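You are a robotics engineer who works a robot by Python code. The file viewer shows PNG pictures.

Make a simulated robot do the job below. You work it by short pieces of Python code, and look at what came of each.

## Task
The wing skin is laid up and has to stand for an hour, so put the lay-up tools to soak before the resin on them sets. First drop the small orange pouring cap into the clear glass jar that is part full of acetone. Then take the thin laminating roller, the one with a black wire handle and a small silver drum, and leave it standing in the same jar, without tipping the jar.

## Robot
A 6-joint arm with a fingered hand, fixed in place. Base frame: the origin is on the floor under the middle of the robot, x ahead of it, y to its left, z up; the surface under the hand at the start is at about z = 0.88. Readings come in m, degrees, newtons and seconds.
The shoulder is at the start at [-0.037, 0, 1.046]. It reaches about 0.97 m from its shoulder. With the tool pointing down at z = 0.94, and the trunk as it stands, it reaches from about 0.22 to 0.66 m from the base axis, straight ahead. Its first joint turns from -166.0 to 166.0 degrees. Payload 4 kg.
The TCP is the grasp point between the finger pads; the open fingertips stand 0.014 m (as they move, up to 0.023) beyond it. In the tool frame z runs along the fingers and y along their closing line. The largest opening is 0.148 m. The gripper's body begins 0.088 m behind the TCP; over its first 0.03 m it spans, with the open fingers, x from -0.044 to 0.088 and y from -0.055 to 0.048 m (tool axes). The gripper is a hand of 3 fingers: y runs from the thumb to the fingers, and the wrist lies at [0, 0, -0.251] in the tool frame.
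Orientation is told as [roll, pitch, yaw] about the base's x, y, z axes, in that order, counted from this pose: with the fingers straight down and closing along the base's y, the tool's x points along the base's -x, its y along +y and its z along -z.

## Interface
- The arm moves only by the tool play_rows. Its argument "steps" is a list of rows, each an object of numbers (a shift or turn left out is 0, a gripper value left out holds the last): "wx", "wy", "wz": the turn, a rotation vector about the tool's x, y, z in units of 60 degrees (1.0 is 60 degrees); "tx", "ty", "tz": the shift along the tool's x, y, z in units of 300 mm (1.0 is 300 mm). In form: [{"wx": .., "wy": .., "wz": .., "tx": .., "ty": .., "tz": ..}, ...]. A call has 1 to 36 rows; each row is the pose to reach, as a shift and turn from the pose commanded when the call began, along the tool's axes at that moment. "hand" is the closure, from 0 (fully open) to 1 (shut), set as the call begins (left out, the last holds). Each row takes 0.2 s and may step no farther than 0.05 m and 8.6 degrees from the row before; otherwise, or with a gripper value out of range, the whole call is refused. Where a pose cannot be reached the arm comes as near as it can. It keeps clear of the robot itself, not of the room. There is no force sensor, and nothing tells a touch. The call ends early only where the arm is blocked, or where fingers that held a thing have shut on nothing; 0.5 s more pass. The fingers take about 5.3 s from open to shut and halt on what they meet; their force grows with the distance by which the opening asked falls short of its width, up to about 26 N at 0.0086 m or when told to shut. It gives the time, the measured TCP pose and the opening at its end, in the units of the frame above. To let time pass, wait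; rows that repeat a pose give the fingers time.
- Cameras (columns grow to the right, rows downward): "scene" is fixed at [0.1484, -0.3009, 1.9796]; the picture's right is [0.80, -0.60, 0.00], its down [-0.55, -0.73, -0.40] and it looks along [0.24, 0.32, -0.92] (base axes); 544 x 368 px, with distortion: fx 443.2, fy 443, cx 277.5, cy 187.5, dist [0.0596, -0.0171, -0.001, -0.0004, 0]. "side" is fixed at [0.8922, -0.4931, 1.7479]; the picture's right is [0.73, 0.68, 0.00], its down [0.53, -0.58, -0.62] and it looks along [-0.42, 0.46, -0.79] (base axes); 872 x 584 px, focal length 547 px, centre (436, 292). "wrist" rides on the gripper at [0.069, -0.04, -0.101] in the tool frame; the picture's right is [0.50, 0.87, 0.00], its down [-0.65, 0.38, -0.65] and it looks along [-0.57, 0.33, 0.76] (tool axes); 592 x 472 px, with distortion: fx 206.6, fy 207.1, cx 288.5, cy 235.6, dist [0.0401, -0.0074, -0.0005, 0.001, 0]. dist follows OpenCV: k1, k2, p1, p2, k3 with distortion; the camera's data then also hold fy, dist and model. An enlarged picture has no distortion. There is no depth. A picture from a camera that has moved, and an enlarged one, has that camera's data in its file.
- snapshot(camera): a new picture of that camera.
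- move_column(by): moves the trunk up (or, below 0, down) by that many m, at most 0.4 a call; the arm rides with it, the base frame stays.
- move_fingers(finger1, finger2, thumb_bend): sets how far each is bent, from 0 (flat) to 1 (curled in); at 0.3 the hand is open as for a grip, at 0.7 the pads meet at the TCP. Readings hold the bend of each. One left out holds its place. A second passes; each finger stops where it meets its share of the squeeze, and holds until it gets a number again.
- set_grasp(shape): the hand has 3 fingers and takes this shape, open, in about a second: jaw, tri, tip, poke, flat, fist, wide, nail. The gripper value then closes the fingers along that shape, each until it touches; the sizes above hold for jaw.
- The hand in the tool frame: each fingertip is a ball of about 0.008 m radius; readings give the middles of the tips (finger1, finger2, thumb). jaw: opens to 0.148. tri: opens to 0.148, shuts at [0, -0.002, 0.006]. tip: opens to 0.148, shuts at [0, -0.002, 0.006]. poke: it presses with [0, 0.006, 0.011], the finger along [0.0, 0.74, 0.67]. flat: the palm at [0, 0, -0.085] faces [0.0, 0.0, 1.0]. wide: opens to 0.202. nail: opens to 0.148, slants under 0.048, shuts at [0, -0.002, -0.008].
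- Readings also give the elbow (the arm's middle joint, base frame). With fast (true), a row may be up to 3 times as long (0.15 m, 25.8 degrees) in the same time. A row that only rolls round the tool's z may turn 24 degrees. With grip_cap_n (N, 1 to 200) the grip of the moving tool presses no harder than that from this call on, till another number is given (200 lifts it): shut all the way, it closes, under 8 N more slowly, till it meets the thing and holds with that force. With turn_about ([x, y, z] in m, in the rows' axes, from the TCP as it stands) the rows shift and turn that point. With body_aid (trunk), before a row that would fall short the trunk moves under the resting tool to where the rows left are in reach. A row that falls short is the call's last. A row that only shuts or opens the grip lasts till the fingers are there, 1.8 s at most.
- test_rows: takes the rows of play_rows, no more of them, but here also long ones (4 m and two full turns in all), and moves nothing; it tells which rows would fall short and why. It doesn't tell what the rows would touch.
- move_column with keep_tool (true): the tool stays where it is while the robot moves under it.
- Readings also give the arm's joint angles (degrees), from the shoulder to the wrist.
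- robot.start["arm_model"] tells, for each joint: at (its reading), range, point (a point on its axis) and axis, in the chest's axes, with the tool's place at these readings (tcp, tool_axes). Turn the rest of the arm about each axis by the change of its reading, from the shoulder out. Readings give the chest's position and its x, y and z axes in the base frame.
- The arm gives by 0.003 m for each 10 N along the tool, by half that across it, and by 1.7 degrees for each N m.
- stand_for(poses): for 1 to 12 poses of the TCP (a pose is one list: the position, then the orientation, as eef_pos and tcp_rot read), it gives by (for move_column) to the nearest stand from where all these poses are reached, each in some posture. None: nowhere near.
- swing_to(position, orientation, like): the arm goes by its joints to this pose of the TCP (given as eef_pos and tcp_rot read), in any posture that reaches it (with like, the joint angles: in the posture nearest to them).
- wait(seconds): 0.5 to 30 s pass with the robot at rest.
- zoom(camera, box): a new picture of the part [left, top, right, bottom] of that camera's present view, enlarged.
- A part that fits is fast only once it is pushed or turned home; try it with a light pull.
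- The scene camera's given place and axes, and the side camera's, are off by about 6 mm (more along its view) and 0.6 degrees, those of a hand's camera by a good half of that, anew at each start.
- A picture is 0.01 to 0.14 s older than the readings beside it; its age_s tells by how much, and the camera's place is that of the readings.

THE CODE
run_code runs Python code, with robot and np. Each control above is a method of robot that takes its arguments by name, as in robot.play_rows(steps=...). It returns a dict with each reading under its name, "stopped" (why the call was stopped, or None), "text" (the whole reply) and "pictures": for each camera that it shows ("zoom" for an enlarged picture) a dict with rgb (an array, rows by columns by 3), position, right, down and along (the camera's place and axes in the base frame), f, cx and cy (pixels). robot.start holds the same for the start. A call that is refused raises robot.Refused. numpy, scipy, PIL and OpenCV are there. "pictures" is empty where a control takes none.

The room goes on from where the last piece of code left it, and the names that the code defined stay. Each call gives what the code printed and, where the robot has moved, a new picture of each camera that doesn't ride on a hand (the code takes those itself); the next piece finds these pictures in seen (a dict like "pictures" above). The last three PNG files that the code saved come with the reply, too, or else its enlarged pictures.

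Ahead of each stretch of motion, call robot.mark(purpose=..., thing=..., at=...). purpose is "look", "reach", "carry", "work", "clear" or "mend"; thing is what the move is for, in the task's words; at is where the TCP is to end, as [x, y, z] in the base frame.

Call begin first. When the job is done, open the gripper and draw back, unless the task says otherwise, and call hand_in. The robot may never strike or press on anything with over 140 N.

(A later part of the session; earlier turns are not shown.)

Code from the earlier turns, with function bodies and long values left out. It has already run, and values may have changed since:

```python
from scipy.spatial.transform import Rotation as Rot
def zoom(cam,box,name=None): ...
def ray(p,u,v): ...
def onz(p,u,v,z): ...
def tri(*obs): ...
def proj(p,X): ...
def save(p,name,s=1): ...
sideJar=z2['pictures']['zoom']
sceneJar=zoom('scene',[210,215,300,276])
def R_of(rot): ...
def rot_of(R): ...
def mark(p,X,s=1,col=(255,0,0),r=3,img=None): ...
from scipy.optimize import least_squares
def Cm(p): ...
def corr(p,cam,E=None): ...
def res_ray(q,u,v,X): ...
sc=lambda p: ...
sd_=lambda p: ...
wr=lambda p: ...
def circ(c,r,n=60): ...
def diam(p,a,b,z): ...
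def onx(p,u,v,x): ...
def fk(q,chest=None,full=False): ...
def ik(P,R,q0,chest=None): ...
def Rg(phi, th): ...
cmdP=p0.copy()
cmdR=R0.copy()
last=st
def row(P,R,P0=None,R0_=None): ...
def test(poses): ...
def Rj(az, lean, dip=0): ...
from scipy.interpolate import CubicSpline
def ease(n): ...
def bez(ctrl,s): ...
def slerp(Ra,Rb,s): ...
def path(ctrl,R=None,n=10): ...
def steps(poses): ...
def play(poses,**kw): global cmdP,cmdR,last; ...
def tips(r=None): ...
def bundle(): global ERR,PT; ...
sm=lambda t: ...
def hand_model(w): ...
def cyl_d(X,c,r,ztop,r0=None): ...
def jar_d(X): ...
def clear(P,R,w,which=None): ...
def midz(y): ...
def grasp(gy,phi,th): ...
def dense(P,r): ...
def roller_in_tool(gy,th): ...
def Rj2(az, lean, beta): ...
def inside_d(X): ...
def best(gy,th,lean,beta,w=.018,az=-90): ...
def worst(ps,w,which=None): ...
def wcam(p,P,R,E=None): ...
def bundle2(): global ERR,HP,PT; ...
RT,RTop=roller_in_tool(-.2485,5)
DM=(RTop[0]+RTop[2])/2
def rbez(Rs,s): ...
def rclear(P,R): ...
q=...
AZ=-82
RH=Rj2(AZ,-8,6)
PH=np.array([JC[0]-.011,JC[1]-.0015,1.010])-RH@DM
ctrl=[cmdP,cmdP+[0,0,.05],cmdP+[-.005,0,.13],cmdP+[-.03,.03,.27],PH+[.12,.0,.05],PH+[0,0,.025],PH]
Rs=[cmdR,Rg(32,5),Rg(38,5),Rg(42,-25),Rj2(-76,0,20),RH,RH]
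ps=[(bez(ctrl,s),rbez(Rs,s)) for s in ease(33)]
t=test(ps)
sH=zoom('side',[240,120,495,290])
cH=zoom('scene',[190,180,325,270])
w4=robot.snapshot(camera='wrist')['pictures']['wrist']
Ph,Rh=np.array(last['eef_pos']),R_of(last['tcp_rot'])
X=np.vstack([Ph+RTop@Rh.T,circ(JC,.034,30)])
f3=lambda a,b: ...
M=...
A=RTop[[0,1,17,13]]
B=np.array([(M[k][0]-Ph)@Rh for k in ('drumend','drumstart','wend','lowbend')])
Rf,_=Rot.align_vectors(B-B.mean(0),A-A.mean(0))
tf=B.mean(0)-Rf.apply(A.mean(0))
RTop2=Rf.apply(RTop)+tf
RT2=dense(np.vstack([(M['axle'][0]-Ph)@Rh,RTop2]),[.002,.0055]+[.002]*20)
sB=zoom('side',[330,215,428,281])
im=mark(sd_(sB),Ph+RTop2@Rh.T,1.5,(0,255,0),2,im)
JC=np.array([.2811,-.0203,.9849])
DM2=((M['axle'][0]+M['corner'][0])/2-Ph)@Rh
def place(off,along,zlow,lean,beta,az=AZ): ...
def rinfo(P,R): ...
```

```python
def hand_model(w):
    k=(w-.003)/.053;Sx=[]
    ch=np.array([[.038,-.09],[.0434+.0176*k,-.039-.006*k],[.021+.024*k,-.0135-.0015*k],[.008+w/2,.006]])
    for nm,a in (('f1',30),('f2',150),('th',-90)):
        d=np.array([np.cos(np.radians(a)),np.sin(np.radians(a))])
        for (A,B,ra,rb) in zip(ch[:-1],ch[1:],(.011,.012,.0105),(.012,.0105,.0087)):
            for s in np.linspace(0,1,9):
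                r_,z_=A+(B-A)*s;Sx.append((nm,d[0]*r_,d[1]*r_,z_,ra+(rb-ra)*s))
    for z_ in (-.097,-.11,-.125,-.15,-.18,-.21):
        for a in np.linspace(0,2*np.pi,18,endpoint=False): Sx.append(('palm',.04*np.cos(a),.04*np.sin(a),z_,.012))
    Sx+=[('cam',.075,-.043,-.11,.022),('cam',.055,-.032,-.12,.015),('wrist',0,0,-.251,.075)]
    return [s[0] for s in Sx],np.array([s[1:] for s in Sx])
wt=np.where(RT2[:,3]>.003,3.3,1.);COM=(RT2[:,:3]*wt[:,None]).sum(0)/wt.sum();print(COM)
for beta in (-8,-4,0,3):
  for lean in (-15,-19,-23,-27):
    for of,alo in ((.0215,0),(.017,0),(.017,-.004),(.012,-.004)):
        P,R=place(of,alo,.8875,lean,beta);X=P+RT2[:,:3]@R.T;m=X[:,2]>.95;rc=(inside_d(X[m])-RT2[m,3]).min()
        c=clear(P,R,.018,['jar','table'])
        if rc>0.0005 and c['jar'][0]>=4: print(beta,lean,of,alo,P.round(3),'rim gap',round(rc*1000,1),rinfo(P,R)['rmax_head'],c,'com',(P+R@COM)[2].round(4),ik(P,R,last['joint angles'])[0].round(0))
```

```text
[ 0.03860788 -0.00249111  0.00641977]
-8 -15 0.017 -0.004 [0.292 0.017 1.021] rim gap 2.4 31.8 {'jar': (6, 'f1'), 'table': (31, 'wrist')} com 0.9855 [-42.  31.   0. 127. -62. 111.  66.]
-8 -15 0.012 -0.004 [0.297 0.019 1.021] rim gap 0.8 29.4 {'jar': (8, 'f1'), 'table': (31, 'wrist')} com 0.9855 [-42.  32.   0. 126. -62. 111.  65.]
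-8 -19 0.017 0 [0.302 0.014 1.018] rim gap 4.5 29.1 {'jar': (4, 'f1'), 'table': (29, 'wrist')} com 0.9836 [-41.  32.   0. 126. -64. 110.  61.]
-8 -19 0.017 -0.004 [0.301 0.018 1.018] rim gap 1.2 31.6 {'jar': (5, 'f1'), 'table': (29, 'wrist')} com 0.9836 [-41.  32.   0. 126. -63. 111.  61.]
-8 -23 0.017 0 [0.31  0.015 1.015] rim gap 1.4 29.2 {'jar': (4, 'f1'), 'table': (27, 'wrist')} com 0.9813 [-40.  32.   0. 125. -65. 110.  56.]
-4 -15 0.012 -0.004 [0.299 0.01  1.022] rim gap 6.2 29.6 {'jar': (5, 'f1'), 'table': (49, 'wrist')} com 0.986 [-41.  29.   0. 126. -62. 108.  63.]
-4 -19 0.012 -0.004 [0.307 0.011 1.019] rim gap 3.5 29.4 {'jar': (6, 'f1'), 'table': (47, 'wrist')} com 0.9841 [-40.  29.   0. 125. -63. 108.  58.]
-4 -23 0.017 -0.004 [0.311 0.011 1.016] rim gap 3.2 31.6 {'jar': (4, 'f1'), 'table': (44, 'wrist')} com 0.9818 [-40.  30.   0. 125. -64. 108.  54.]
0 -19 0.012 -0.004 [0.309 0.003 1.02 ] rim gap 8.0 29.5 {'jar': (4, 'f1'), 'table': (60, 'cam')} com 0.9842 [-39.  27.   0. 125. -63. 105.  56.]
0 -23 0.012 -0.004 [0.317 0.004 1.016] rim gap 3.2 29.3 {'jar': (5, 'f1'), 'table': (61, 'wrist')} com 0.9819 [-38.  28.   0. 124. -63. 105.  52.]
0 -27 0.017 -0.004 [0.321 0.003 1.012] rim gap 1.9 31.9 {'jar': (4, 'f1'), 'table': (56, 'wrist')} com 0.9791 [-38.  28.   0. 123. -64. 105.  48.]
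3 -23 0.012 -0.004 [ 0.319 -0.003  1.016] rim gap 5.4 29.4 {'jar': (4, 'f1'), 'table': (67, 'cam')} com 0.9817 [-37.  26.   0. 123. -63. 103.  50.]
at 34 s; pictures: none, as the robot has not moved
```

```python
from scipy.interpolate import PchipInterpolator
dP=cmdP-Ph;dR=Rh.T@cmdR
tocmd=lambda P,R:(P+dP,R@dR)
s0=least_squares(lambda x:np.r_[place(*x)[0]-Ph,.1*Rot.from_matrix(Rh.T@place(*x)[1]).as_rotvec()],[.01,0,1.,-8,6,AZ]).x;print(s0)
KP=np.array([s0,[.016,.002,.975,-11.5,4.5,AZ],[.022,0,.95,-15.5,2.5,AZ],[.0235,0,.925,-19.5,1,AZ],[.0235,0,.912,-21.5,.3,AZ],[.021,-.001,.901,-23,-.3,AZ],[.016,-.004,.8875,-25,-1,AZ]])
sp=PchipInterpolator(-KP[:,2],KP)
pl=[place(*sp(-(s0[2]+(.901-s0[2])*s))) for s in ease(15)]
for P,R in pl+[place(*KP[-1])]:
    X=P+RT2[:,:3]@R.T;m=X[:,2]>.95
    print(P.round(3),rinfo(P,R),round((inside_d(X[m])-RT2[m,3]).min()*1000,1),clear(P,R,.003,['jar','table']))
ps=[tocmd(*p) for p in pl];t=test(ps+[tocmd(*place(*KP[-1]))]);print(t)
assert t.startswith('every')
robot.mark(purpose='carry',thing='thin laminating roller',at=place(*KP[-1])[0].tolist())
r=play(ps)
def look():
    global sI,cI,Pi,Ri
    sI=zoom('side',[300,170,480,290]); cI=zoom('scene',[200,200,311,274])
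    Pi,Ri=np.array(last['eef_pos']),R_of(last['tcp_rot'])
    X=np.vstack([Pi+RTop2@Ri.T,circ(JC,.034,30)])
    save(mark(sd_(sI),X,1.5,r=2),'a.png');save(mark(sc(cI),X,2,r=2),'b.png')
look()
```

```text
[ 9.86908359e-03  4.56224053e-03  1.00175390e+00 -8.14409662e+00
  6.32723396e+00 -8.20491047e+01]
[ 0.291 -0.022  1.139] {'rmax_head': np.float64(28.8), 'at_rim': array([-12.,   6.]), 'low': np.float64(1.0005)} 23.0 {'jar': (107, 'f1'), 'table': (180, 'cam')}
[ 0.291 -0.021  1.135] {'rmax_head': np.float64(28.8), 'at_rim': array([-13.,   6.]), 'low': np.float64(0.9969)} 19.8 {'jar': (103, 'f1'), 'table': (176, 'cam')}
[ 0.291 -0.02   1.129] {'rmax_head': np.float64(29.0), 'at_rim': array([-14.,   6.]), 'low': np.float64(0.9913)} 15.0 {'jar': (97, 'f1'), 'table': (170, 'cam')}
[ 0.292 -0.018  1.122] {'rmax_head': np.float64(29.4), 'at_rim': array([-16.,   6.]), 'low': np.float64(0.9841)} 9.4 {'jar': (89, 'f1'), 'table': (163, 'cam')}
[ 0.292 -0.016  1.113] {'rmax_head': np.float64(30.1), 'at_rim': array([-14., -13.]), 'low': np.float64(0.9756)} 4.4 {'jar': (79, 'f1'), 'table': (154, 'cam')}
[ 0.292 -0.013  1.103] {'rmax_head': np.float64(31.2), 'at_rim': array([-19.,  15.]), 'low': np.float64(0.9663)} 2.8 {'jar': (69, 'f1'), 'table': (144, 'cam')}
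[ 0.293 -0.011  1.092] {'rmax_head': np.float64(32.6), 'at_rim': array([-20.,  15.]), 'low': np.float64(0.9564)} 3.6 {'jar': (58, 'f1'), 'table': (133, 'cam')}
[ 0.295 -0.009  1.081] {'rmax_head': np.float64(33.6), 'at_rim': array([-17.,  14.]), 'low': np.float64(0.9463)} 3.4 {'jar': (47, 'f1'), 'table': (122, 'cam')}
[ 0.297 -0.008  1.07 ] {'rmax_head': np.float64(34.3), 'at_rim': array([-14.,  14.]), 'low': np.float64(0.9365)} 5.7 {'jar': (37, 'f1'), 'table': (112, 'cam')}
[ 0.3   -0.006  1.059] {'rmax_head': np.float64(34.6), 'at_rim': array([-10.,  13.]), 'low': np.float64(0.9271)} 8.8 {'jar': (28, 'f1'), 'table': (102, 'cam')}
[ 0.302 -0.005  1.05 ] {'rmax_head': np.float64(34.6), 'at_rim': array([-6., 13.]), 'low': np.float64(0.9187)} 11.7 {'jar': (21, 'f1'), 'table': (93, 'cam')}
[ 0.305 -0.004  1.042] {'rmax_head': np.float64(34.6), 'at_rim': array([-2., 14.]), 'low': np.float64(0.9115)} 13.8 {'jar': (16, 'f1'), 'table': (85, 'cam')}
[ 0.307 -0.003  1.035] {'rmax_head': np.float64(33.6), 'at_rim': array([ 2., 14.]), 'low': np.float64(0.9059)} 15.8 {'jar': (13, 'f1'), 'table': (79, 'wrist')}
[ 3.090e-01 -1.000e-03  1.031e+00] {'rmax_head': np.float64(32.4), 'at_rim': array([ 5., 15.]), 'low': np.float64(0.9023)} 15.8 {'jar': (11, 'f1'), 'table': (75, 'wrist')}
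[ 3.09e-01 -1.00e-03  1.03e+00] {'rmax_head': np.float64(32.2), 'at_rim': array([ 7., 16.]), 'low': np.float64(0.901)} 15.1 {'jar': (11, 'f1'), 'table': (73, 'wrist')}
[0.317 0.005 1.014] {'rmax_head': np.float64(31.3), 'at_rim': array([20., 21.]), 'low': np.float64(0.8875)} 3.0 {'jar': (8, 'f1'), 'table': (55, 'wrist')}
every row is in reach
fingertips at the last pose, as now bent (base frame): [[0.32, 0.0, 1.006], [0.324, 0.001, 1.016], [0.31, -0.002, 1.018]]
time_s: 37.5
eef_pos: [0.3093, -0.0009, 1.0278]
tcp_rot: [-91.2, -67.3, 9.4]
gripper_width: 0.0032
shape: jaw
bend: [0.71, 0.71, 0.68]
fingertips: [[0.0045, 0.004, 0.0048], [-0.0047, 0.0042, 0.0053], [0.0003, -0.0103, 0.0052]]
joint angles: [-38.5, 25.6, 0.0, 125.7, -63.6, 105.8, 52.0]
elbow: [0.17, 0.123, 1.3352]
joints allow a turn about the tool's z of: [120.0, -220.0]
trunk travel left (down, up): [-0.198, 0.119]
chest position: [-0.0668, -0.0, 1.0511]
chest axes: [[0.9837, 0.0, -0.1796], [0.0, 1.0, 0.0], [0.1796, 0.0, 0.9837]]
cmd [ 0.3097 -0.0012  1.0289] [-91.4 -67.1   9.6]
at 37 s; pictures: scene, side, a.png, b.png
```

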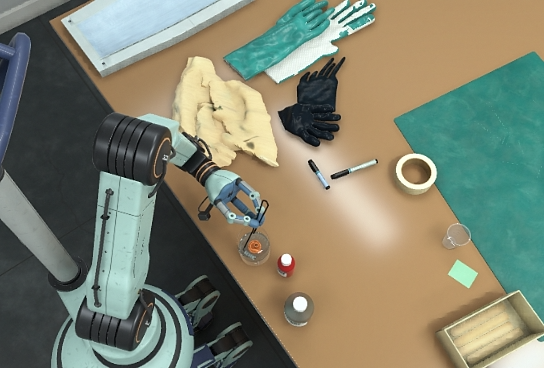

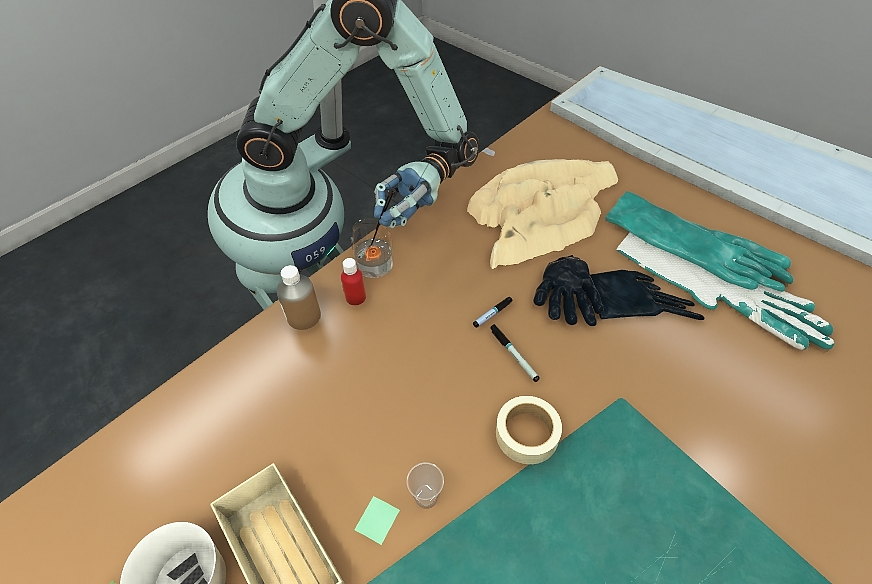

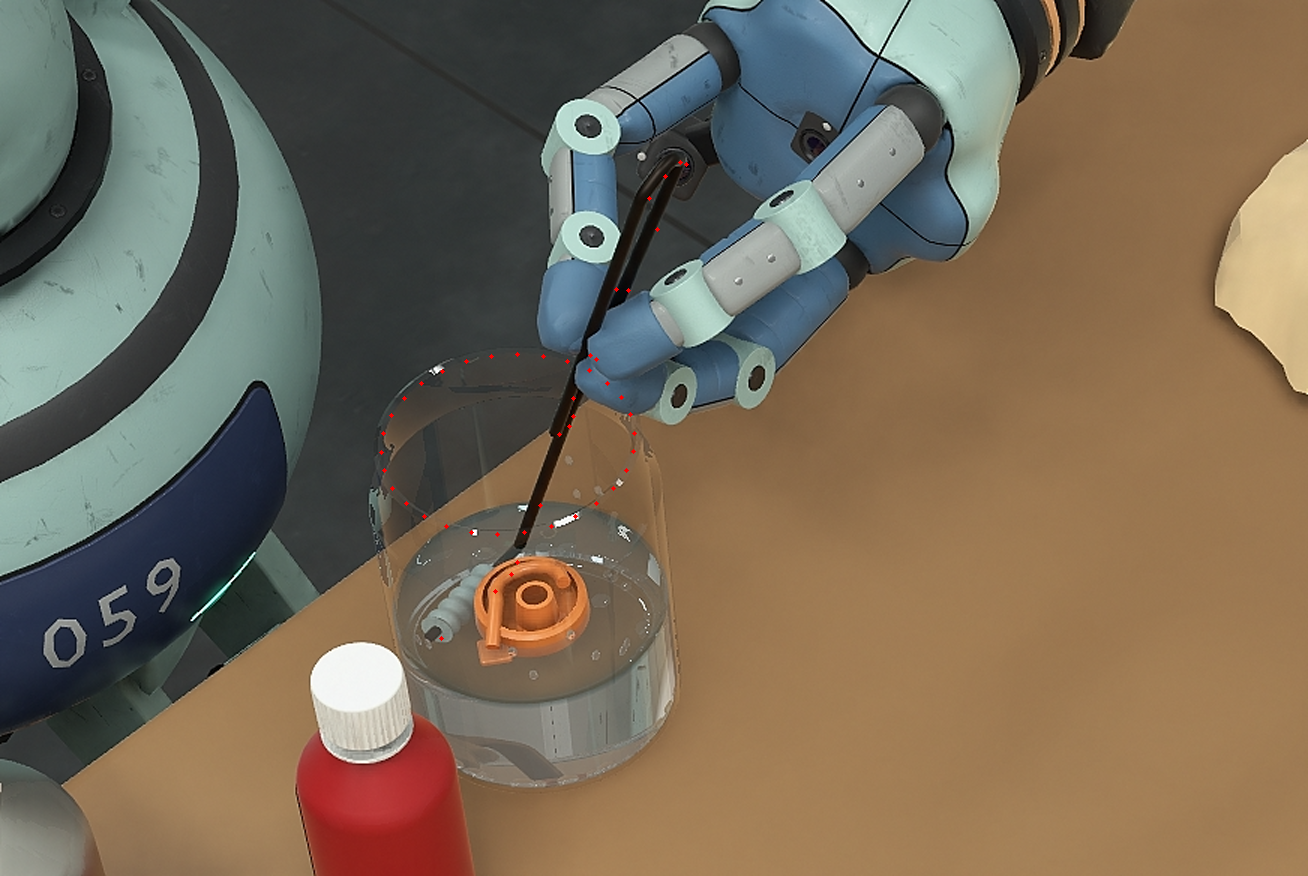

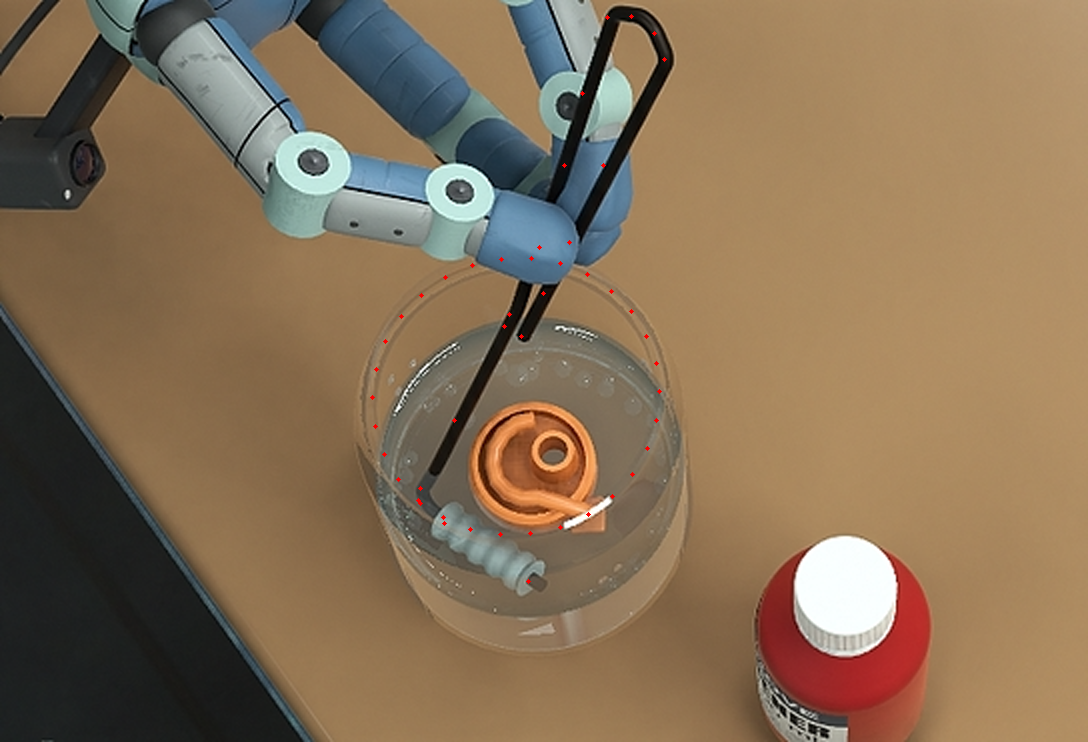

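```python
g3=lambda a,b:tri((sc(cI),a[0]/2,a[1]/2),(sd_(sI),b[0]/1.5,b[1]/1.5))
Pp,Rp=pl[-1]
errs=[]
for k,a,b in (('wend',(524,339),(554,435)),('axle',(541,583),(429,636)),('lowbend',(667,56),(640,197))):
    e=g3(a,b)[0]-(Pp+Rp@((M[k][0]-Ph)@Rh));errs.append(e);print(k,e.round(4))
e=np.mean(errs,0);assert np.linalg.norm(e)<.003
PF,RF=place(*KP[-1]);Pc,Rc=tocmd(PF-e*.7,RF)
r=play(path([Pc],Rc,6))
look()
```

```text
wend [ 0.0007 -0.001  -0.0005]
axle [ 0.001  -0.001   0.0024]
lowbend [-0.0004 -0.0014  0.0006]
time_s: 38.8
eef_pos: [0.317, 0.0048, 1.0129]
tcp_rot: [-92.8, -65.3, 11.1]
gripper_width: 0.0032
shape: jaw
bend: [0.71, 0.71, 0.68]
fingertips: [[0.0045, 0.004, 0.0048], [-0.0047, 0.0042, 0.0053], [0.0003, -0.0103, 0.0052]]
joint angles: [-38.6, 28.9, 0.0, 123.8, -63.8, 105.7, 51.2]
elbow: [0.1833, 0.1344, 1.3181]
joints allow a turn about the tool's z of: [120.0, -220.0]
trunk travel left (down, up): [-0.198, 0.119]
chest position: [-0.0668, 0.0001, 1.0511]
chest axes: [[0.9837, 0.0, -0.1797], [0.0, 1.0, -0.0001], [0.1797, 0.0001, 0.9837]]
cmd [0.3172 0.0057 1.0127] [-92.8 -65.1  11.2]
at 39 s; pictures: scene, side, a.png, b.png
```

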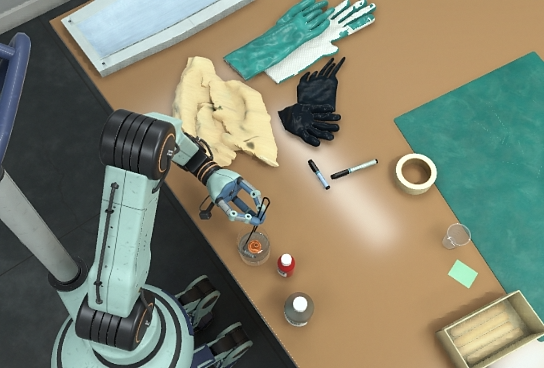

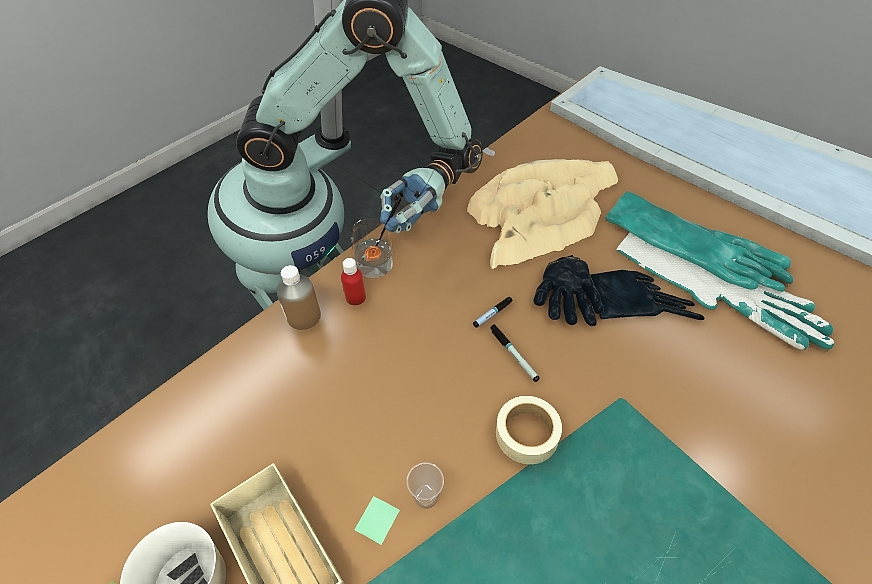

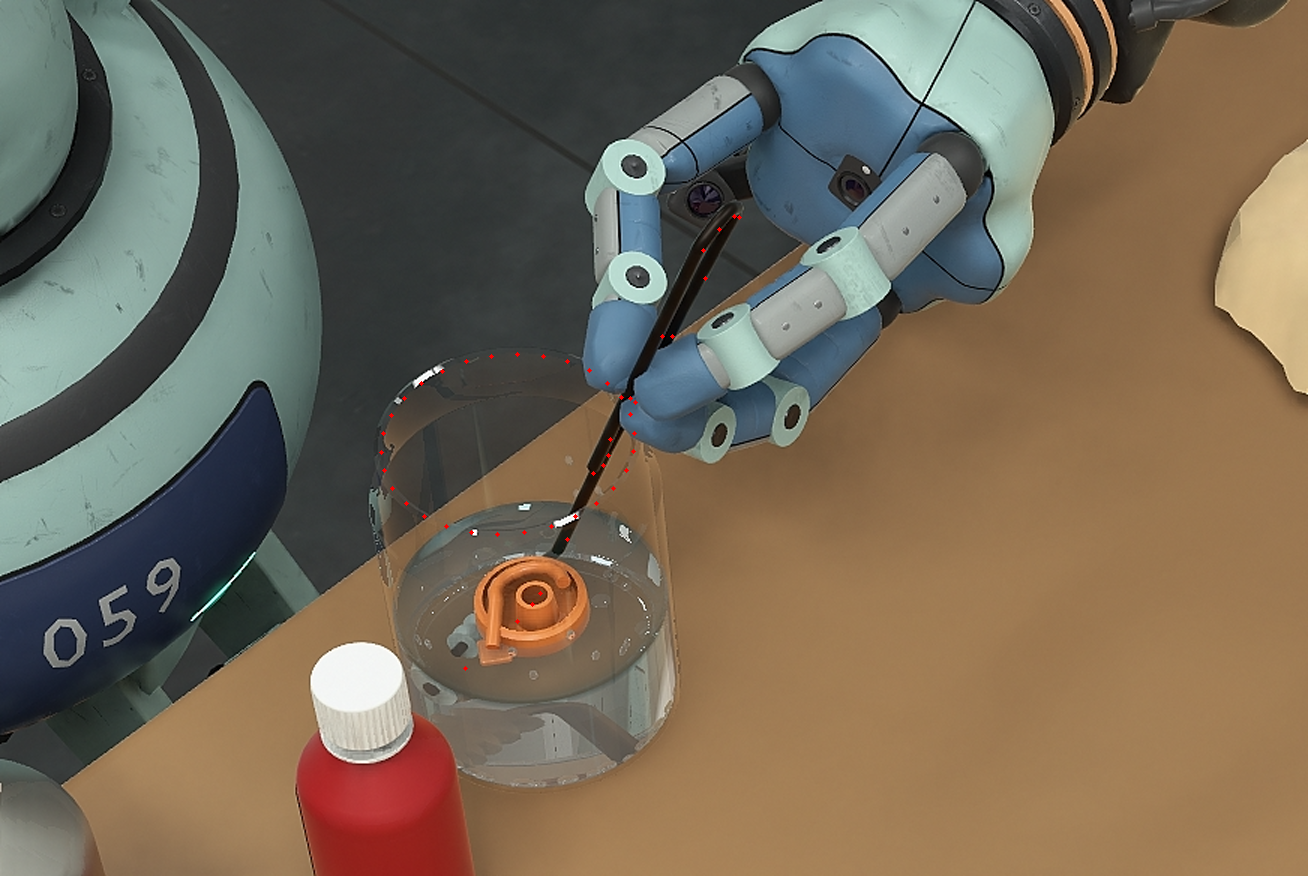

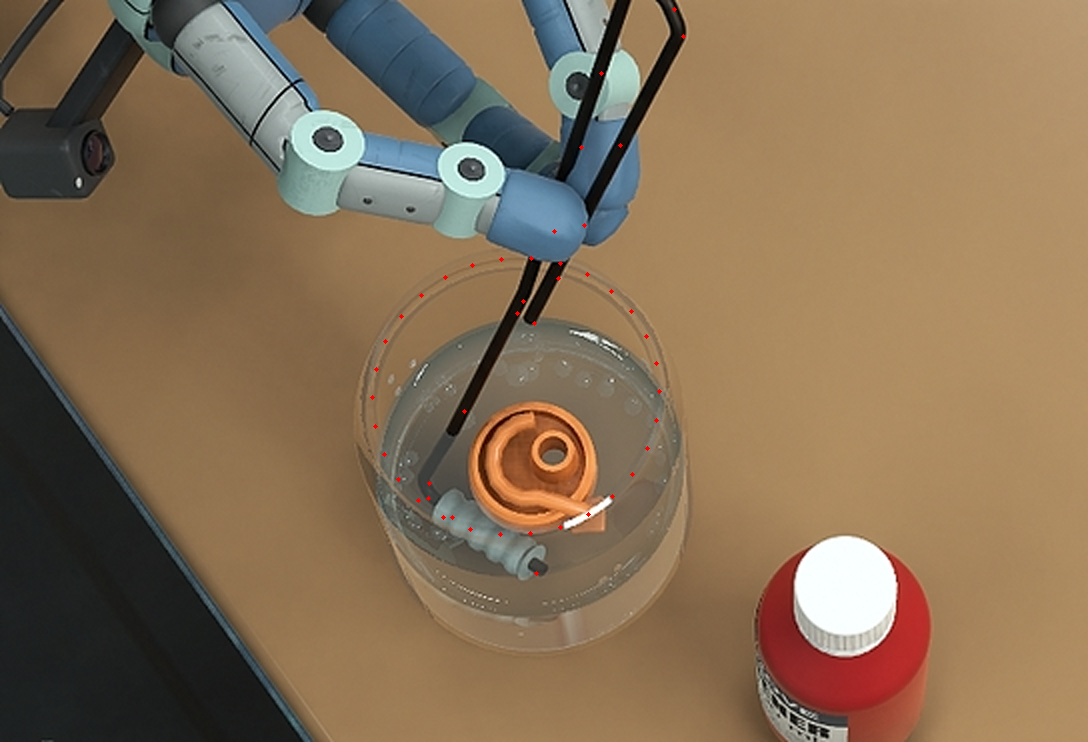

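```python
robot.mark(purpose='clear',thing='thin laminating roller',at=[.33,.10,1.10])
r=play([(cmdP,cmdR)]*2,hand=0.89)
look()
wL=zoom('wrist',[150,60,450,300]);save(wL,'c.png',2)
```

```text
time_s: 40.0
eef_pos: [0.3163, 0.0056, 1.0118]
tcp_rot: [-92.6, -65.1, 11.0]
gripper_width: 0.0173
shape: jaw
bend: [0.66, 0.66, 0.65]
fingertips: [[0.0136, 0.0082, 0.0064], [-0.0139, 0.008, 0.0056], [0.0, -0.0162, 0.0056]]
joint angles: [-38.5, 29.0, 0.0, 123.8, -63.8, 105.6, 51.3]
elbow: [0.1824, 0.1364, 1.3228]
joints allow a turn about the tool's z of: [120.0, -220.0]
trunk travel left (down, up): [-0.198, 0.119]
chest position: [-0.0668, -0.0, 1.0511]
chest axes: [[0.9837, 0.0, -0.1797], [0.0, 1.0, 0.0], [0.1797, 0.0, 0.9837]]
cmd [0.3172 0.0057 1.0127] [-92.8 -65.1  11.2]
at 40 s; pictures: scene, side, a.png, b.png, c.png
```

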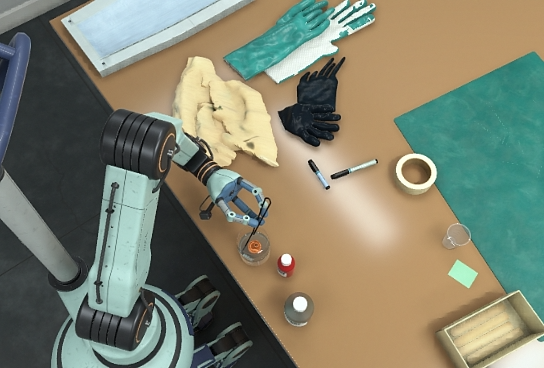

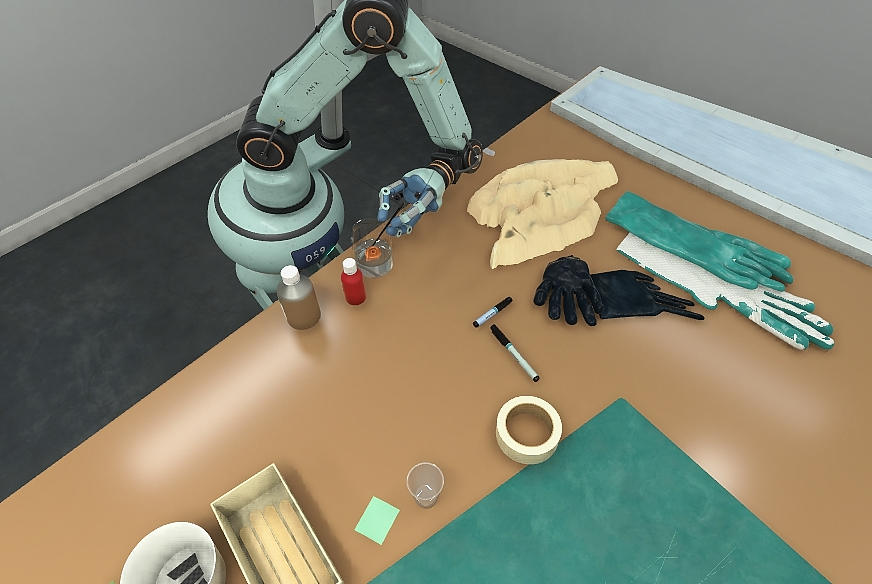

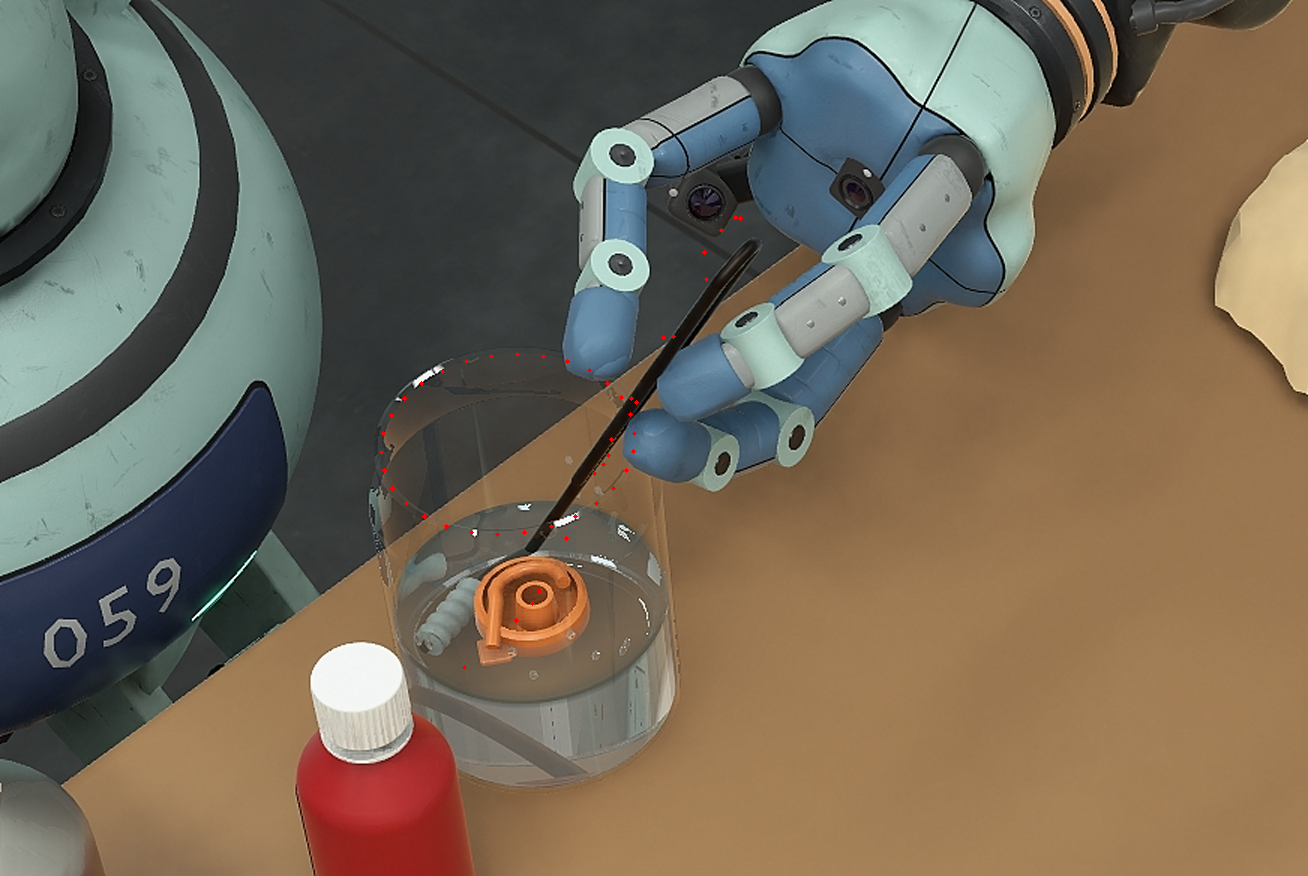

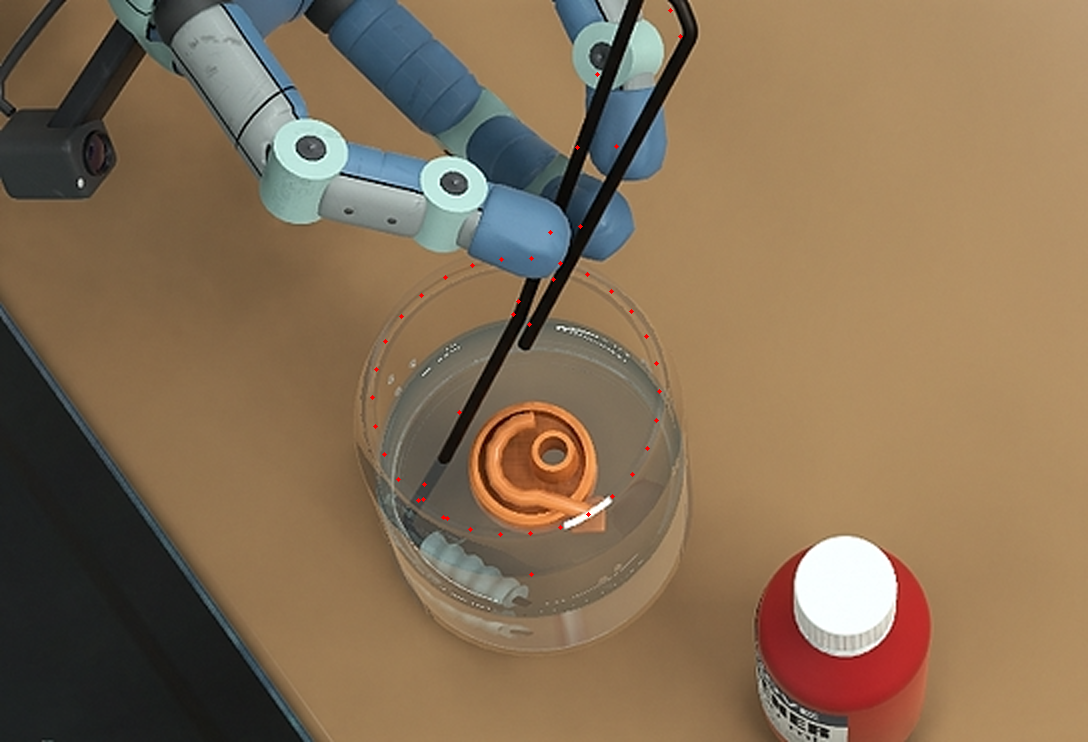

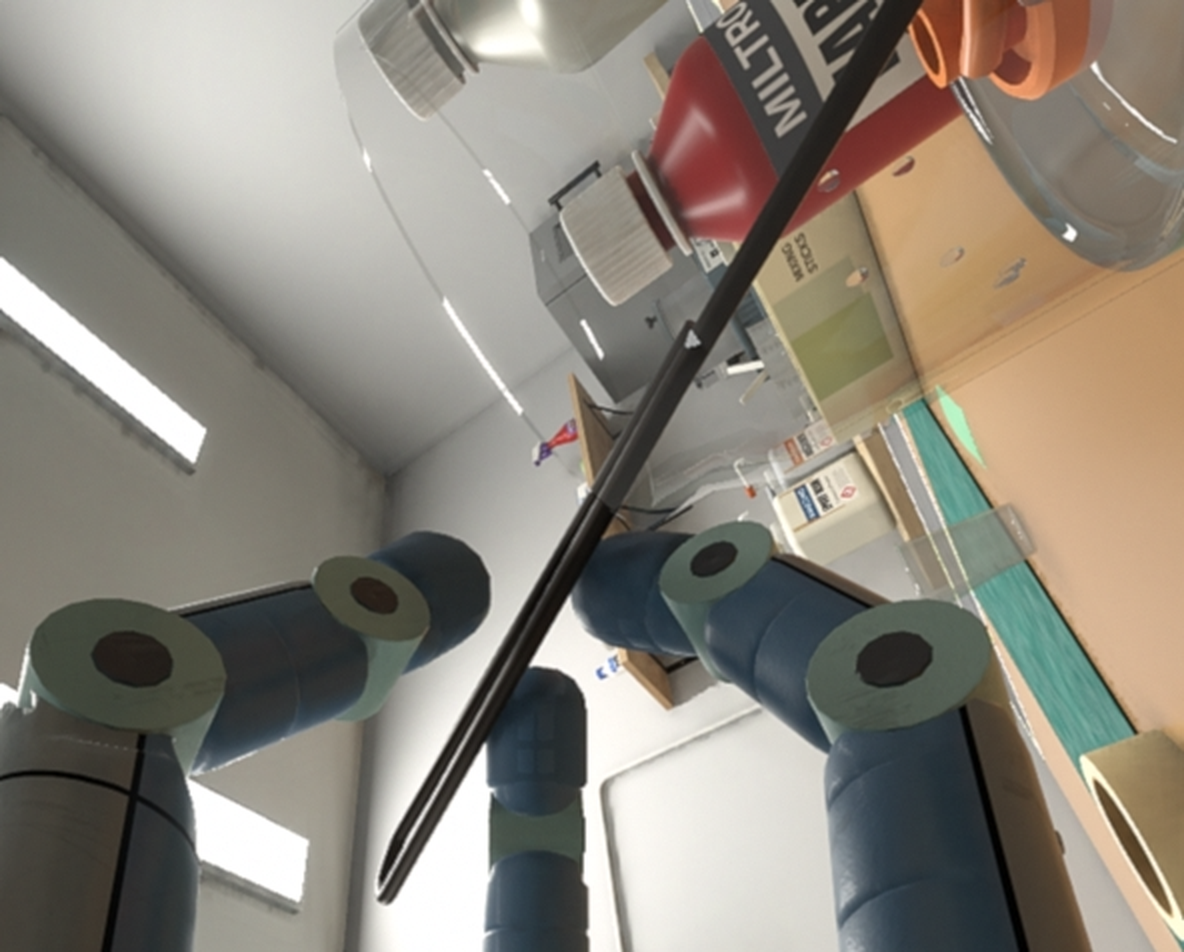

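```python
B2=np.array([g3((524,348),(577,478))[0],g3((692,34),(722,275))[0],g3((443,461),(531,550))[0]]);print(B2,[g3((524,348),(577,478))[1],g3((692,34),(722,275))[1],g3((443,461),(531,550))[1]])
cs,ss=sc(cI),sd_(sI);wcL=wcam(wL,Pi,Ri)
def seg_d(pt,poly):
    d=[]
    for a,b in zip(poly[:-1],poly[1:]):
        t=np.clip((pt-a)@(b-a)/((b-a)@(b-a)),0,1);d.append(np.linalg.norm(pt-a-t*(b-a)))
    return min(d)
def rp(x,Y): return Pi+(Rot.from_rotvec(x[3:]).apply(Y)+x[:3])@Ri.T
def f(x):
    X=rp(x,RTop2);a=proj(cs,X)*2;b=proj(ss,X)*1.5;c=proj(wcL,X)*2
    r=list(a[17]-[524,348])+list(a[13]-[692,34])+list(b[17]-[577,478])+list((c[17]-[692,324])/3)
    r+=[seg_d(np.array(p),a[3:11]) for p in ((443,461),(490,372),(580,160),(630,15))]
    r+=[seg_d(np.array(p),b[3:14]) for p in ((531,550),(560,508),(690,330),(754,245))]
    return np.r_[r,x[3:]*5]
sol=least_squares(f,np.zeros(6),x_scale=[.001]*3+[.01]*3);print(sol.x.round(4),sol.fun.round(1))
RW=rp(sol.x,RT2[:,:3]);m=RW[:,2]>.95
print('rim gap',(inside_d(RW[m])-RT2[m,3]).min(),'low',(RW[:,2]-RT2[:,3]).min(),'rmax',(np.hypot(*(RW[:25,:2]-JC[:2]).T)+RT2[:25,3]).max())
print(rp(sol.x,RTop2[[0,1,2,11]]).round(4),'com',rp(sol.x,COM[None]))
def hand_roll(P,R,w):
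    nm,Mh=hand_model(w);H=P+Mh[:,:3]@R.T;d=(np.linalg.norm(H[:,None]-RW[None],axis=2)-RT2[None,:,3]).min(1)-Mh[:,3];nm=np.array(nm)
    return {k:round(d[nm==k].min()*1000,1) for k in ('f1','f2','th')}
print(hand_roll(Pi,Ri,.0165),clear(Pi,Ri,.0165,['jar']))
```

```text
[[ 0.29176374 -0.00710717  0.96820092]
 [ 0.35002136 -0.00122712  1.07423961]
 [ 0.26480997 -0.00483673  0.91918375]] [[0.0003637927270915826, 0.00036379272709159824], [0.0003733684567768783, 0.00037336845677690705], [0.00012862831161096367, 0.00012862831161111182]]
[ 0.0053  0.001   0.0014  0.0244 -0.0282 -0.0769] [ 0.8 -0.2 -1.1  1.1 -1.3  2.4 -0.7  4.   1.3  0.3  0.6  1.3  1.   0.3
  1.   0.8  0.1 -0.1 -0.4]
rim gap 0.004478957414096981 low 0.8847053947865456 rmax 0.03751433108351625
[[ 0.2584 -0.0428  0.8985]
 [ 0.2502 -0.0164  0.8902]
 [ 0.2483 -0.0083  0.8893]
 [ 0.3497  0.0102  1.0764]] com [[ 0.29558531 -0.00720894  0.974522  ]]
{'f1': np.float64(0.3), 'f2': np.float64(-1.2), 'th': np.float64(4.4)} {'jar': (2, 'f1')}
at 40 s; pictures: none, as the robot has not moved
```

```python
N=24;tt=np.arange(1,N+1)*.2
kt=[0,.6,1.2,1.8,2.4,3.2,4.0,4.8]
kd=np.array([[0,0,0],[.009,.001,.0085],[.018,.003,.016],[.024,.018,.026],[.024,.047,.045],[.020,.088,.092],[.017,.112,.138],[.016,.118,.155]])
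spd=CubicSpline(kt,kd,bc_type=('natural',(1,np.zeros(3))))
Rend=Rj2(-80,-22,38)
ps=[(cmdP+spd(t),slerp(cmdR,Rend,sm((t-1.0)/3.8))) for t in tt]
piv=rp(sol.x,RTop2[[1]])[0];RW0=RW.copy();RW1=piv+Rot.from_euler('y',3.8,degrees=True).apply(RW0-piv);print('gap after',(inside_d(RW1[m])-RT2[m,3]).min())
q=last['joint angles']
for t,(P,R) in zip(tt,ps):
    w=min(.148,.0165+.028*t);Pa=P+Pi-cmdP;q,e=ik(P,R,q)
    RW=RW0;a=hand_roll(Pa,R,w);RW=RW1;b=hand_roll(Pa,R,w)
    print(round(t,1),round(w,3),[float(v) for v in a.values()],[float(v) for v in b.values()],clear(Pa,R,w,['jar','table']),q.round(0),round(e,4))
RW=RW0
print(steps(ps),test(ps))
```

```text
gap after -0.0012454677058342145
0.2 0.022 [3.1, 1.2, 6.0] [-5.2, -9.3, 14.9] {'jar': (5, 'f1'), 'table': (54, 'wrist')} [-38.  29.   0. 123. -64. 106.  50.] 0.0
0.4 0.028 [5.9, 3.6, 7.5] [-2.6, -7.4, 16.7] {'jar': (7, 'f1'), 'table': (57, 'wrist')} [-38.  28.   0. 123. -64. 106.  50.] 0.0
0.6 0.033 [8.8, 6.1, 8.8] [0.3, -5.1, 18.5] {'jar': (10, 'f1'), 'table': (59, 'wrist')} [-38.  28.   0. 122. -65. 107.  49.] 0.0
0.8 0.039 [11.7, 8.7, 10.0] [3.2, -2.8, 20.1] {'jar': (12, 'f1'), 'table': (62, 'wrist')} [-38.  28.   0. 122. -65. 107.  48.] 0.0
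1.0 0.044 [14.8, 11.4, 11.3] [6.2, -0.5, 21.6] {'jar': (15, 'f1'), 'table': (64, 'wrist')} [-38.  28.   0. 121. -66. 107.  48.] 0.0
1.2 0.05 [17.8, 14.3, 12.8] [8.9, 1.7, 23.1] {'jar': (18, 'f1'), 'table': (68, 'wrist')} [-38.  28.   0. 121. -66. 107.  47.] 0.0
1.4 0.056 [20.5, 16.7, 14.2] [11.5, 3.5, 24.6] {'jar': (22, 'f1'), 'table': (74, 'wrist')} [-38.  27.   0. 120. -65. 107.  46.] 0.0
1.6 0.061 [23.3, 18.4, 15.9] [14.6, 4.8, 26.8] {'jar': (26, 'f1'), 'table': (79, 'f1')} [-38.  27.   0. 119. -65. 107.  44.] 0.0
1.8 0.067 [26.9, 19.9, 19.2] [18.8, 7.1, 30.5] {'jar': (32, 'f1'), 'table': (83, 'f1')} [-39.  26.   0. 117. -63. 107.  43.] 0.0
2.0 0.073 [31.9, 23.4, 24.9] [24.8, 13.0, 36.2] {'jar': (38, 'f1'), 'table': (88, 'f1')} [-39.  25.   0. 115. -62. 107.  41.] 0.0
2.2 0.078 [38.7, 29.1, 33.3] [32.9, 21.5, 44.3] {'jar': (47, 'f1'), 'table': (95, 'f1')} [-40.  24.   0. 113. -60. 107.  39.] 0.0
2.4 0.084 [47.0, 37.1, 43.6] [42.5, 31.9, 54.6] {'jar': (58, 'f1'), 'table': (103, 'f1')} [-41.  23.   0. 111. -58. 107.  38.] 0.0
2.6 0.089 [56.3, 47.1, 55.3] [53.0, 44.0, 66.5] {'jar': (70, 'f1'), 'table': (114, 'f1')} [-42.  21.   0. 109. -56. 108.  36.] 0.0
2.8 0.095 [66.4, 58.7, 67.9] [64.1, 57.2, 79.2] {'jar': (84, 'f1'), 'table': (128, 'f1')} [-43.  20.   0. 106. -54. 109.  34.] 0.0
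3.0 0.1 [77.0, 71.2, 81.6] [75.8, 70.9, 92.7] {'jar': (99, 'f1'), 'table': (142, 'f1')} [-43.  19.   0. 103. -52. 110.  32.] 0.0
3.2 0.106 [87.6, 83.9, 95.8] [87.3, 84.5, 106.8] {'jar': (114, 'f1'), 'table': (155, 'f1')} [-44.  18.   0. 100. -50. 111.  30.] 0.0
3.4 0.112 [97.5, 96.1, 109.8] [97.9, 97.4, 120.6] {'jar': (129, 'f1'), 'table': (166, 'f1')} [-44.  17.   0.  98. -49. 112.  28.] 0.0
3.6 0.117 [107.0, 107.5, 123.0] [108.1, 109.3, 133.8] {'jar': (143, 'f1'), 'table': (177, 'f1')} [-44.  16.   0.  95. -47. 113.  26.] 0.0
3.8 0.123 [116.1, 117.6, 135.0] [117.7, 119.7, 145.7] {'jar': (155, 'f1'), 'table': (187, 'f1')} [-44.  15.   0.  93. -46. 114.  25.] 0.0
4.0 0.128 [124.4, 126.1, 145.4] [126.2, 128.4, 156.1] {'jar': (166, 'f1'), 'table': (195, 'f1')} [-44.  15.   0.  91. -44. 115.  24.] 0.0006
4.2 0.134 [131.3, 132.7, 153.8] [133.3, 135.2, 164.5] {'jar': (174, 'f1'), 'table': (201, 'f1')} [-44.  14.   0.  89. -43. 115.  23.] 0.003
4.4 0.14 [136.6, 137.5, 160.2] [138.7, 140.0, 170.9] {'jar': (180, 'f1'), 'table': (205, 'f1')} [-44.  13.   0.  89. -43. 115.  23.] 0.0046
4.6 0.145 [140.2, 140.6, 164.7] [142.4, 143.2, 175.5] {'jar': (183, 'f1'), 'table': (206, 'f1')} [-44.  13.   0.  88. -42. 115.  22.] 0.0054
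4.8 0.148 [141.6, 141.8, 166.5] [143.7, 144.3, 177.3] {'jar': (185, 'f1'), 'table': (207, 'f1')} [-44.  13.   0.  88. -42. 115.  22.] 0.0057
(np.float64(0.01618928174738308), np.float64(3.0506932050351314)) would fall short: row 22, 23, 24 (row 22: joint 5 at its end (1 is at the shoulder); short by 0.007 m and 1.0 degrees; the last pose is in reach with the trunk moved by 0.05 m; with body_aid the robot looks for a place from which the rows are in reach)
fingertips at the last pose, as now bent (base frame): [[0.335, 0.128, 1.151], [0.346, 0.112, 1.171], [0.319, 0.116, 1.17]]
at 40 s; pictures: scene, side
```

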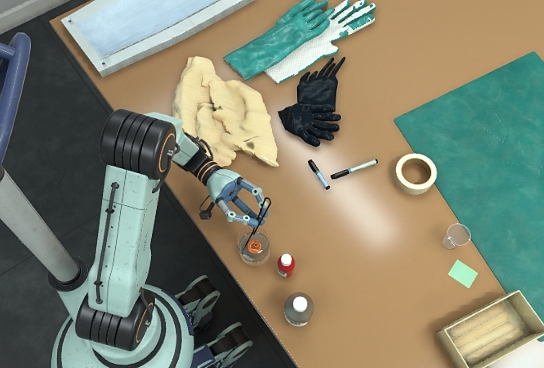

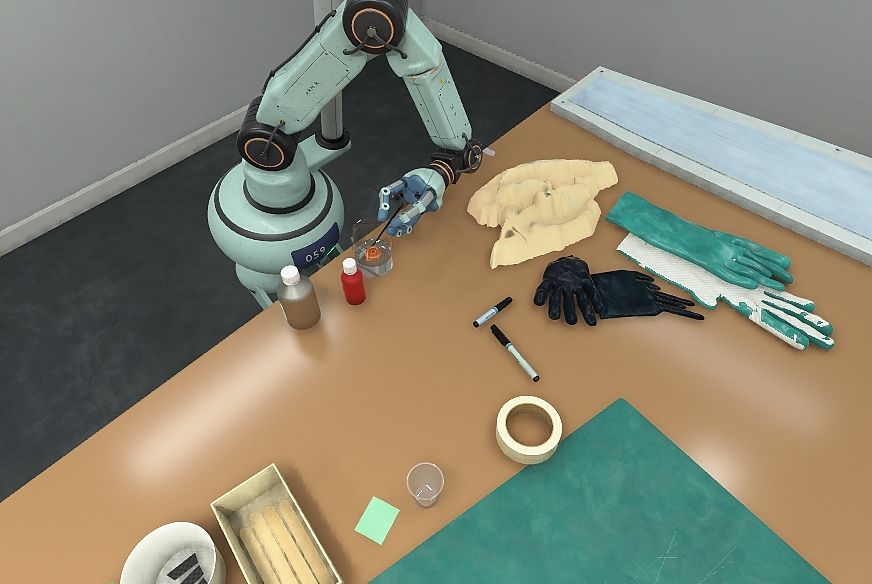

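```python
Rend=Rj2(-64,-22,48)
ps=[(cmdP+spd(t),slerp(cmdR,Rend,sm((t-1.1)/3.7))) for t in tt]
q=last['joint angles'];RW=RW1;mn=[]
for t,(P,R) in zip(tt,ps):
    w=min(.148,.0165+.028*t);Pa=P+Pi-cmdP;q,e=ik(P,R,q);mn.append((min(hand_roll(Pa,R,w).values()),clear(Pa,R,w,['jar'])['jar'][0],q[5]))
mn=np.array(mn);print(mn.round(0).T)
t=test(ps);print(t)
assert t.startswith('every') and mn[5:,0].min()>1 and mn[:,1].min()>3
robot.mark(purpose='clear',thing='thin laminating roller',at=ps[-1][0].tolist())
r=play(ps,hand=0.0)
sE=zoom('side',[300,170,480,290]); cE=zoom('scene',[190,185,325,275])
save(mark(sd_(sE),circ(JC,.034,30),1.5,r=1),'a.png');save(mark(sc(cE),circ(JC,.034,30),2,r=1),'b.png')
```

```text
[[ -9.  -7.  -5.  -3.  -0.   2.   4.   5.   8.  14.  23.  34.  46.  59.
   73.  86.  99. 111. 121. 129. 136. 141. 144. 145.]
 [  5.   7.  10.  12.  15.  18.  22.  26.  31.  38.  47.  58.  71.  85.
  101. 117. 133. 147. 161. 173. 182. 189. 193. 194.]
 [106. 106. 107. 107. 107. 107. 107. 107. 106. 106. 105. 105. 105. 105.
  105. 105. 106. 106. 106. 107. 107. 107. 107. 107.]]
every row is in reach
fingertips at the last pose, as now bent (base frame): [[0.333, 0.13, 1.152], [0.348, 0.114, 1.169], [0.321, 0.113, 1.169]]
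time_s: 45.0
eef_pos: [0.3341, 0.1224, 1.1679]
tcp_rot: [-28.9, -38.5, -44.8]
gripper_width: 0.1477
shape: jaw
bend: [0.3, 0.3, 0.3]
fingertips: [[0.0706, 0.0406, 0.0058], [-0.0707, 0.0405, 0.0062], [0.001, -0.0818, 0.0053]]
joint angles: [-45.3, 6.8, 0.0, 91.9, -41.2, 107.2, 11.7]
elbow: [0.0849, 0.0589, 1.396]
joints allow a turn about the tool's z of: [160.0, -180.0]
trunk travel left (down, up): [-0.198, 0.119]
chest position: [-0.0668, -0.0001, 1.0511]
chest axes: [[0.9837, 0.0, -0.1796], [0.0, 1.0, 0.0001], [0.1796, -0.0001, 0.9837]]
cmd [0.3332 0.1237 1.1677] [-28.5 -38.3 -45.4]
at 45 s; pictures: scene, side, a.png, b.png
```

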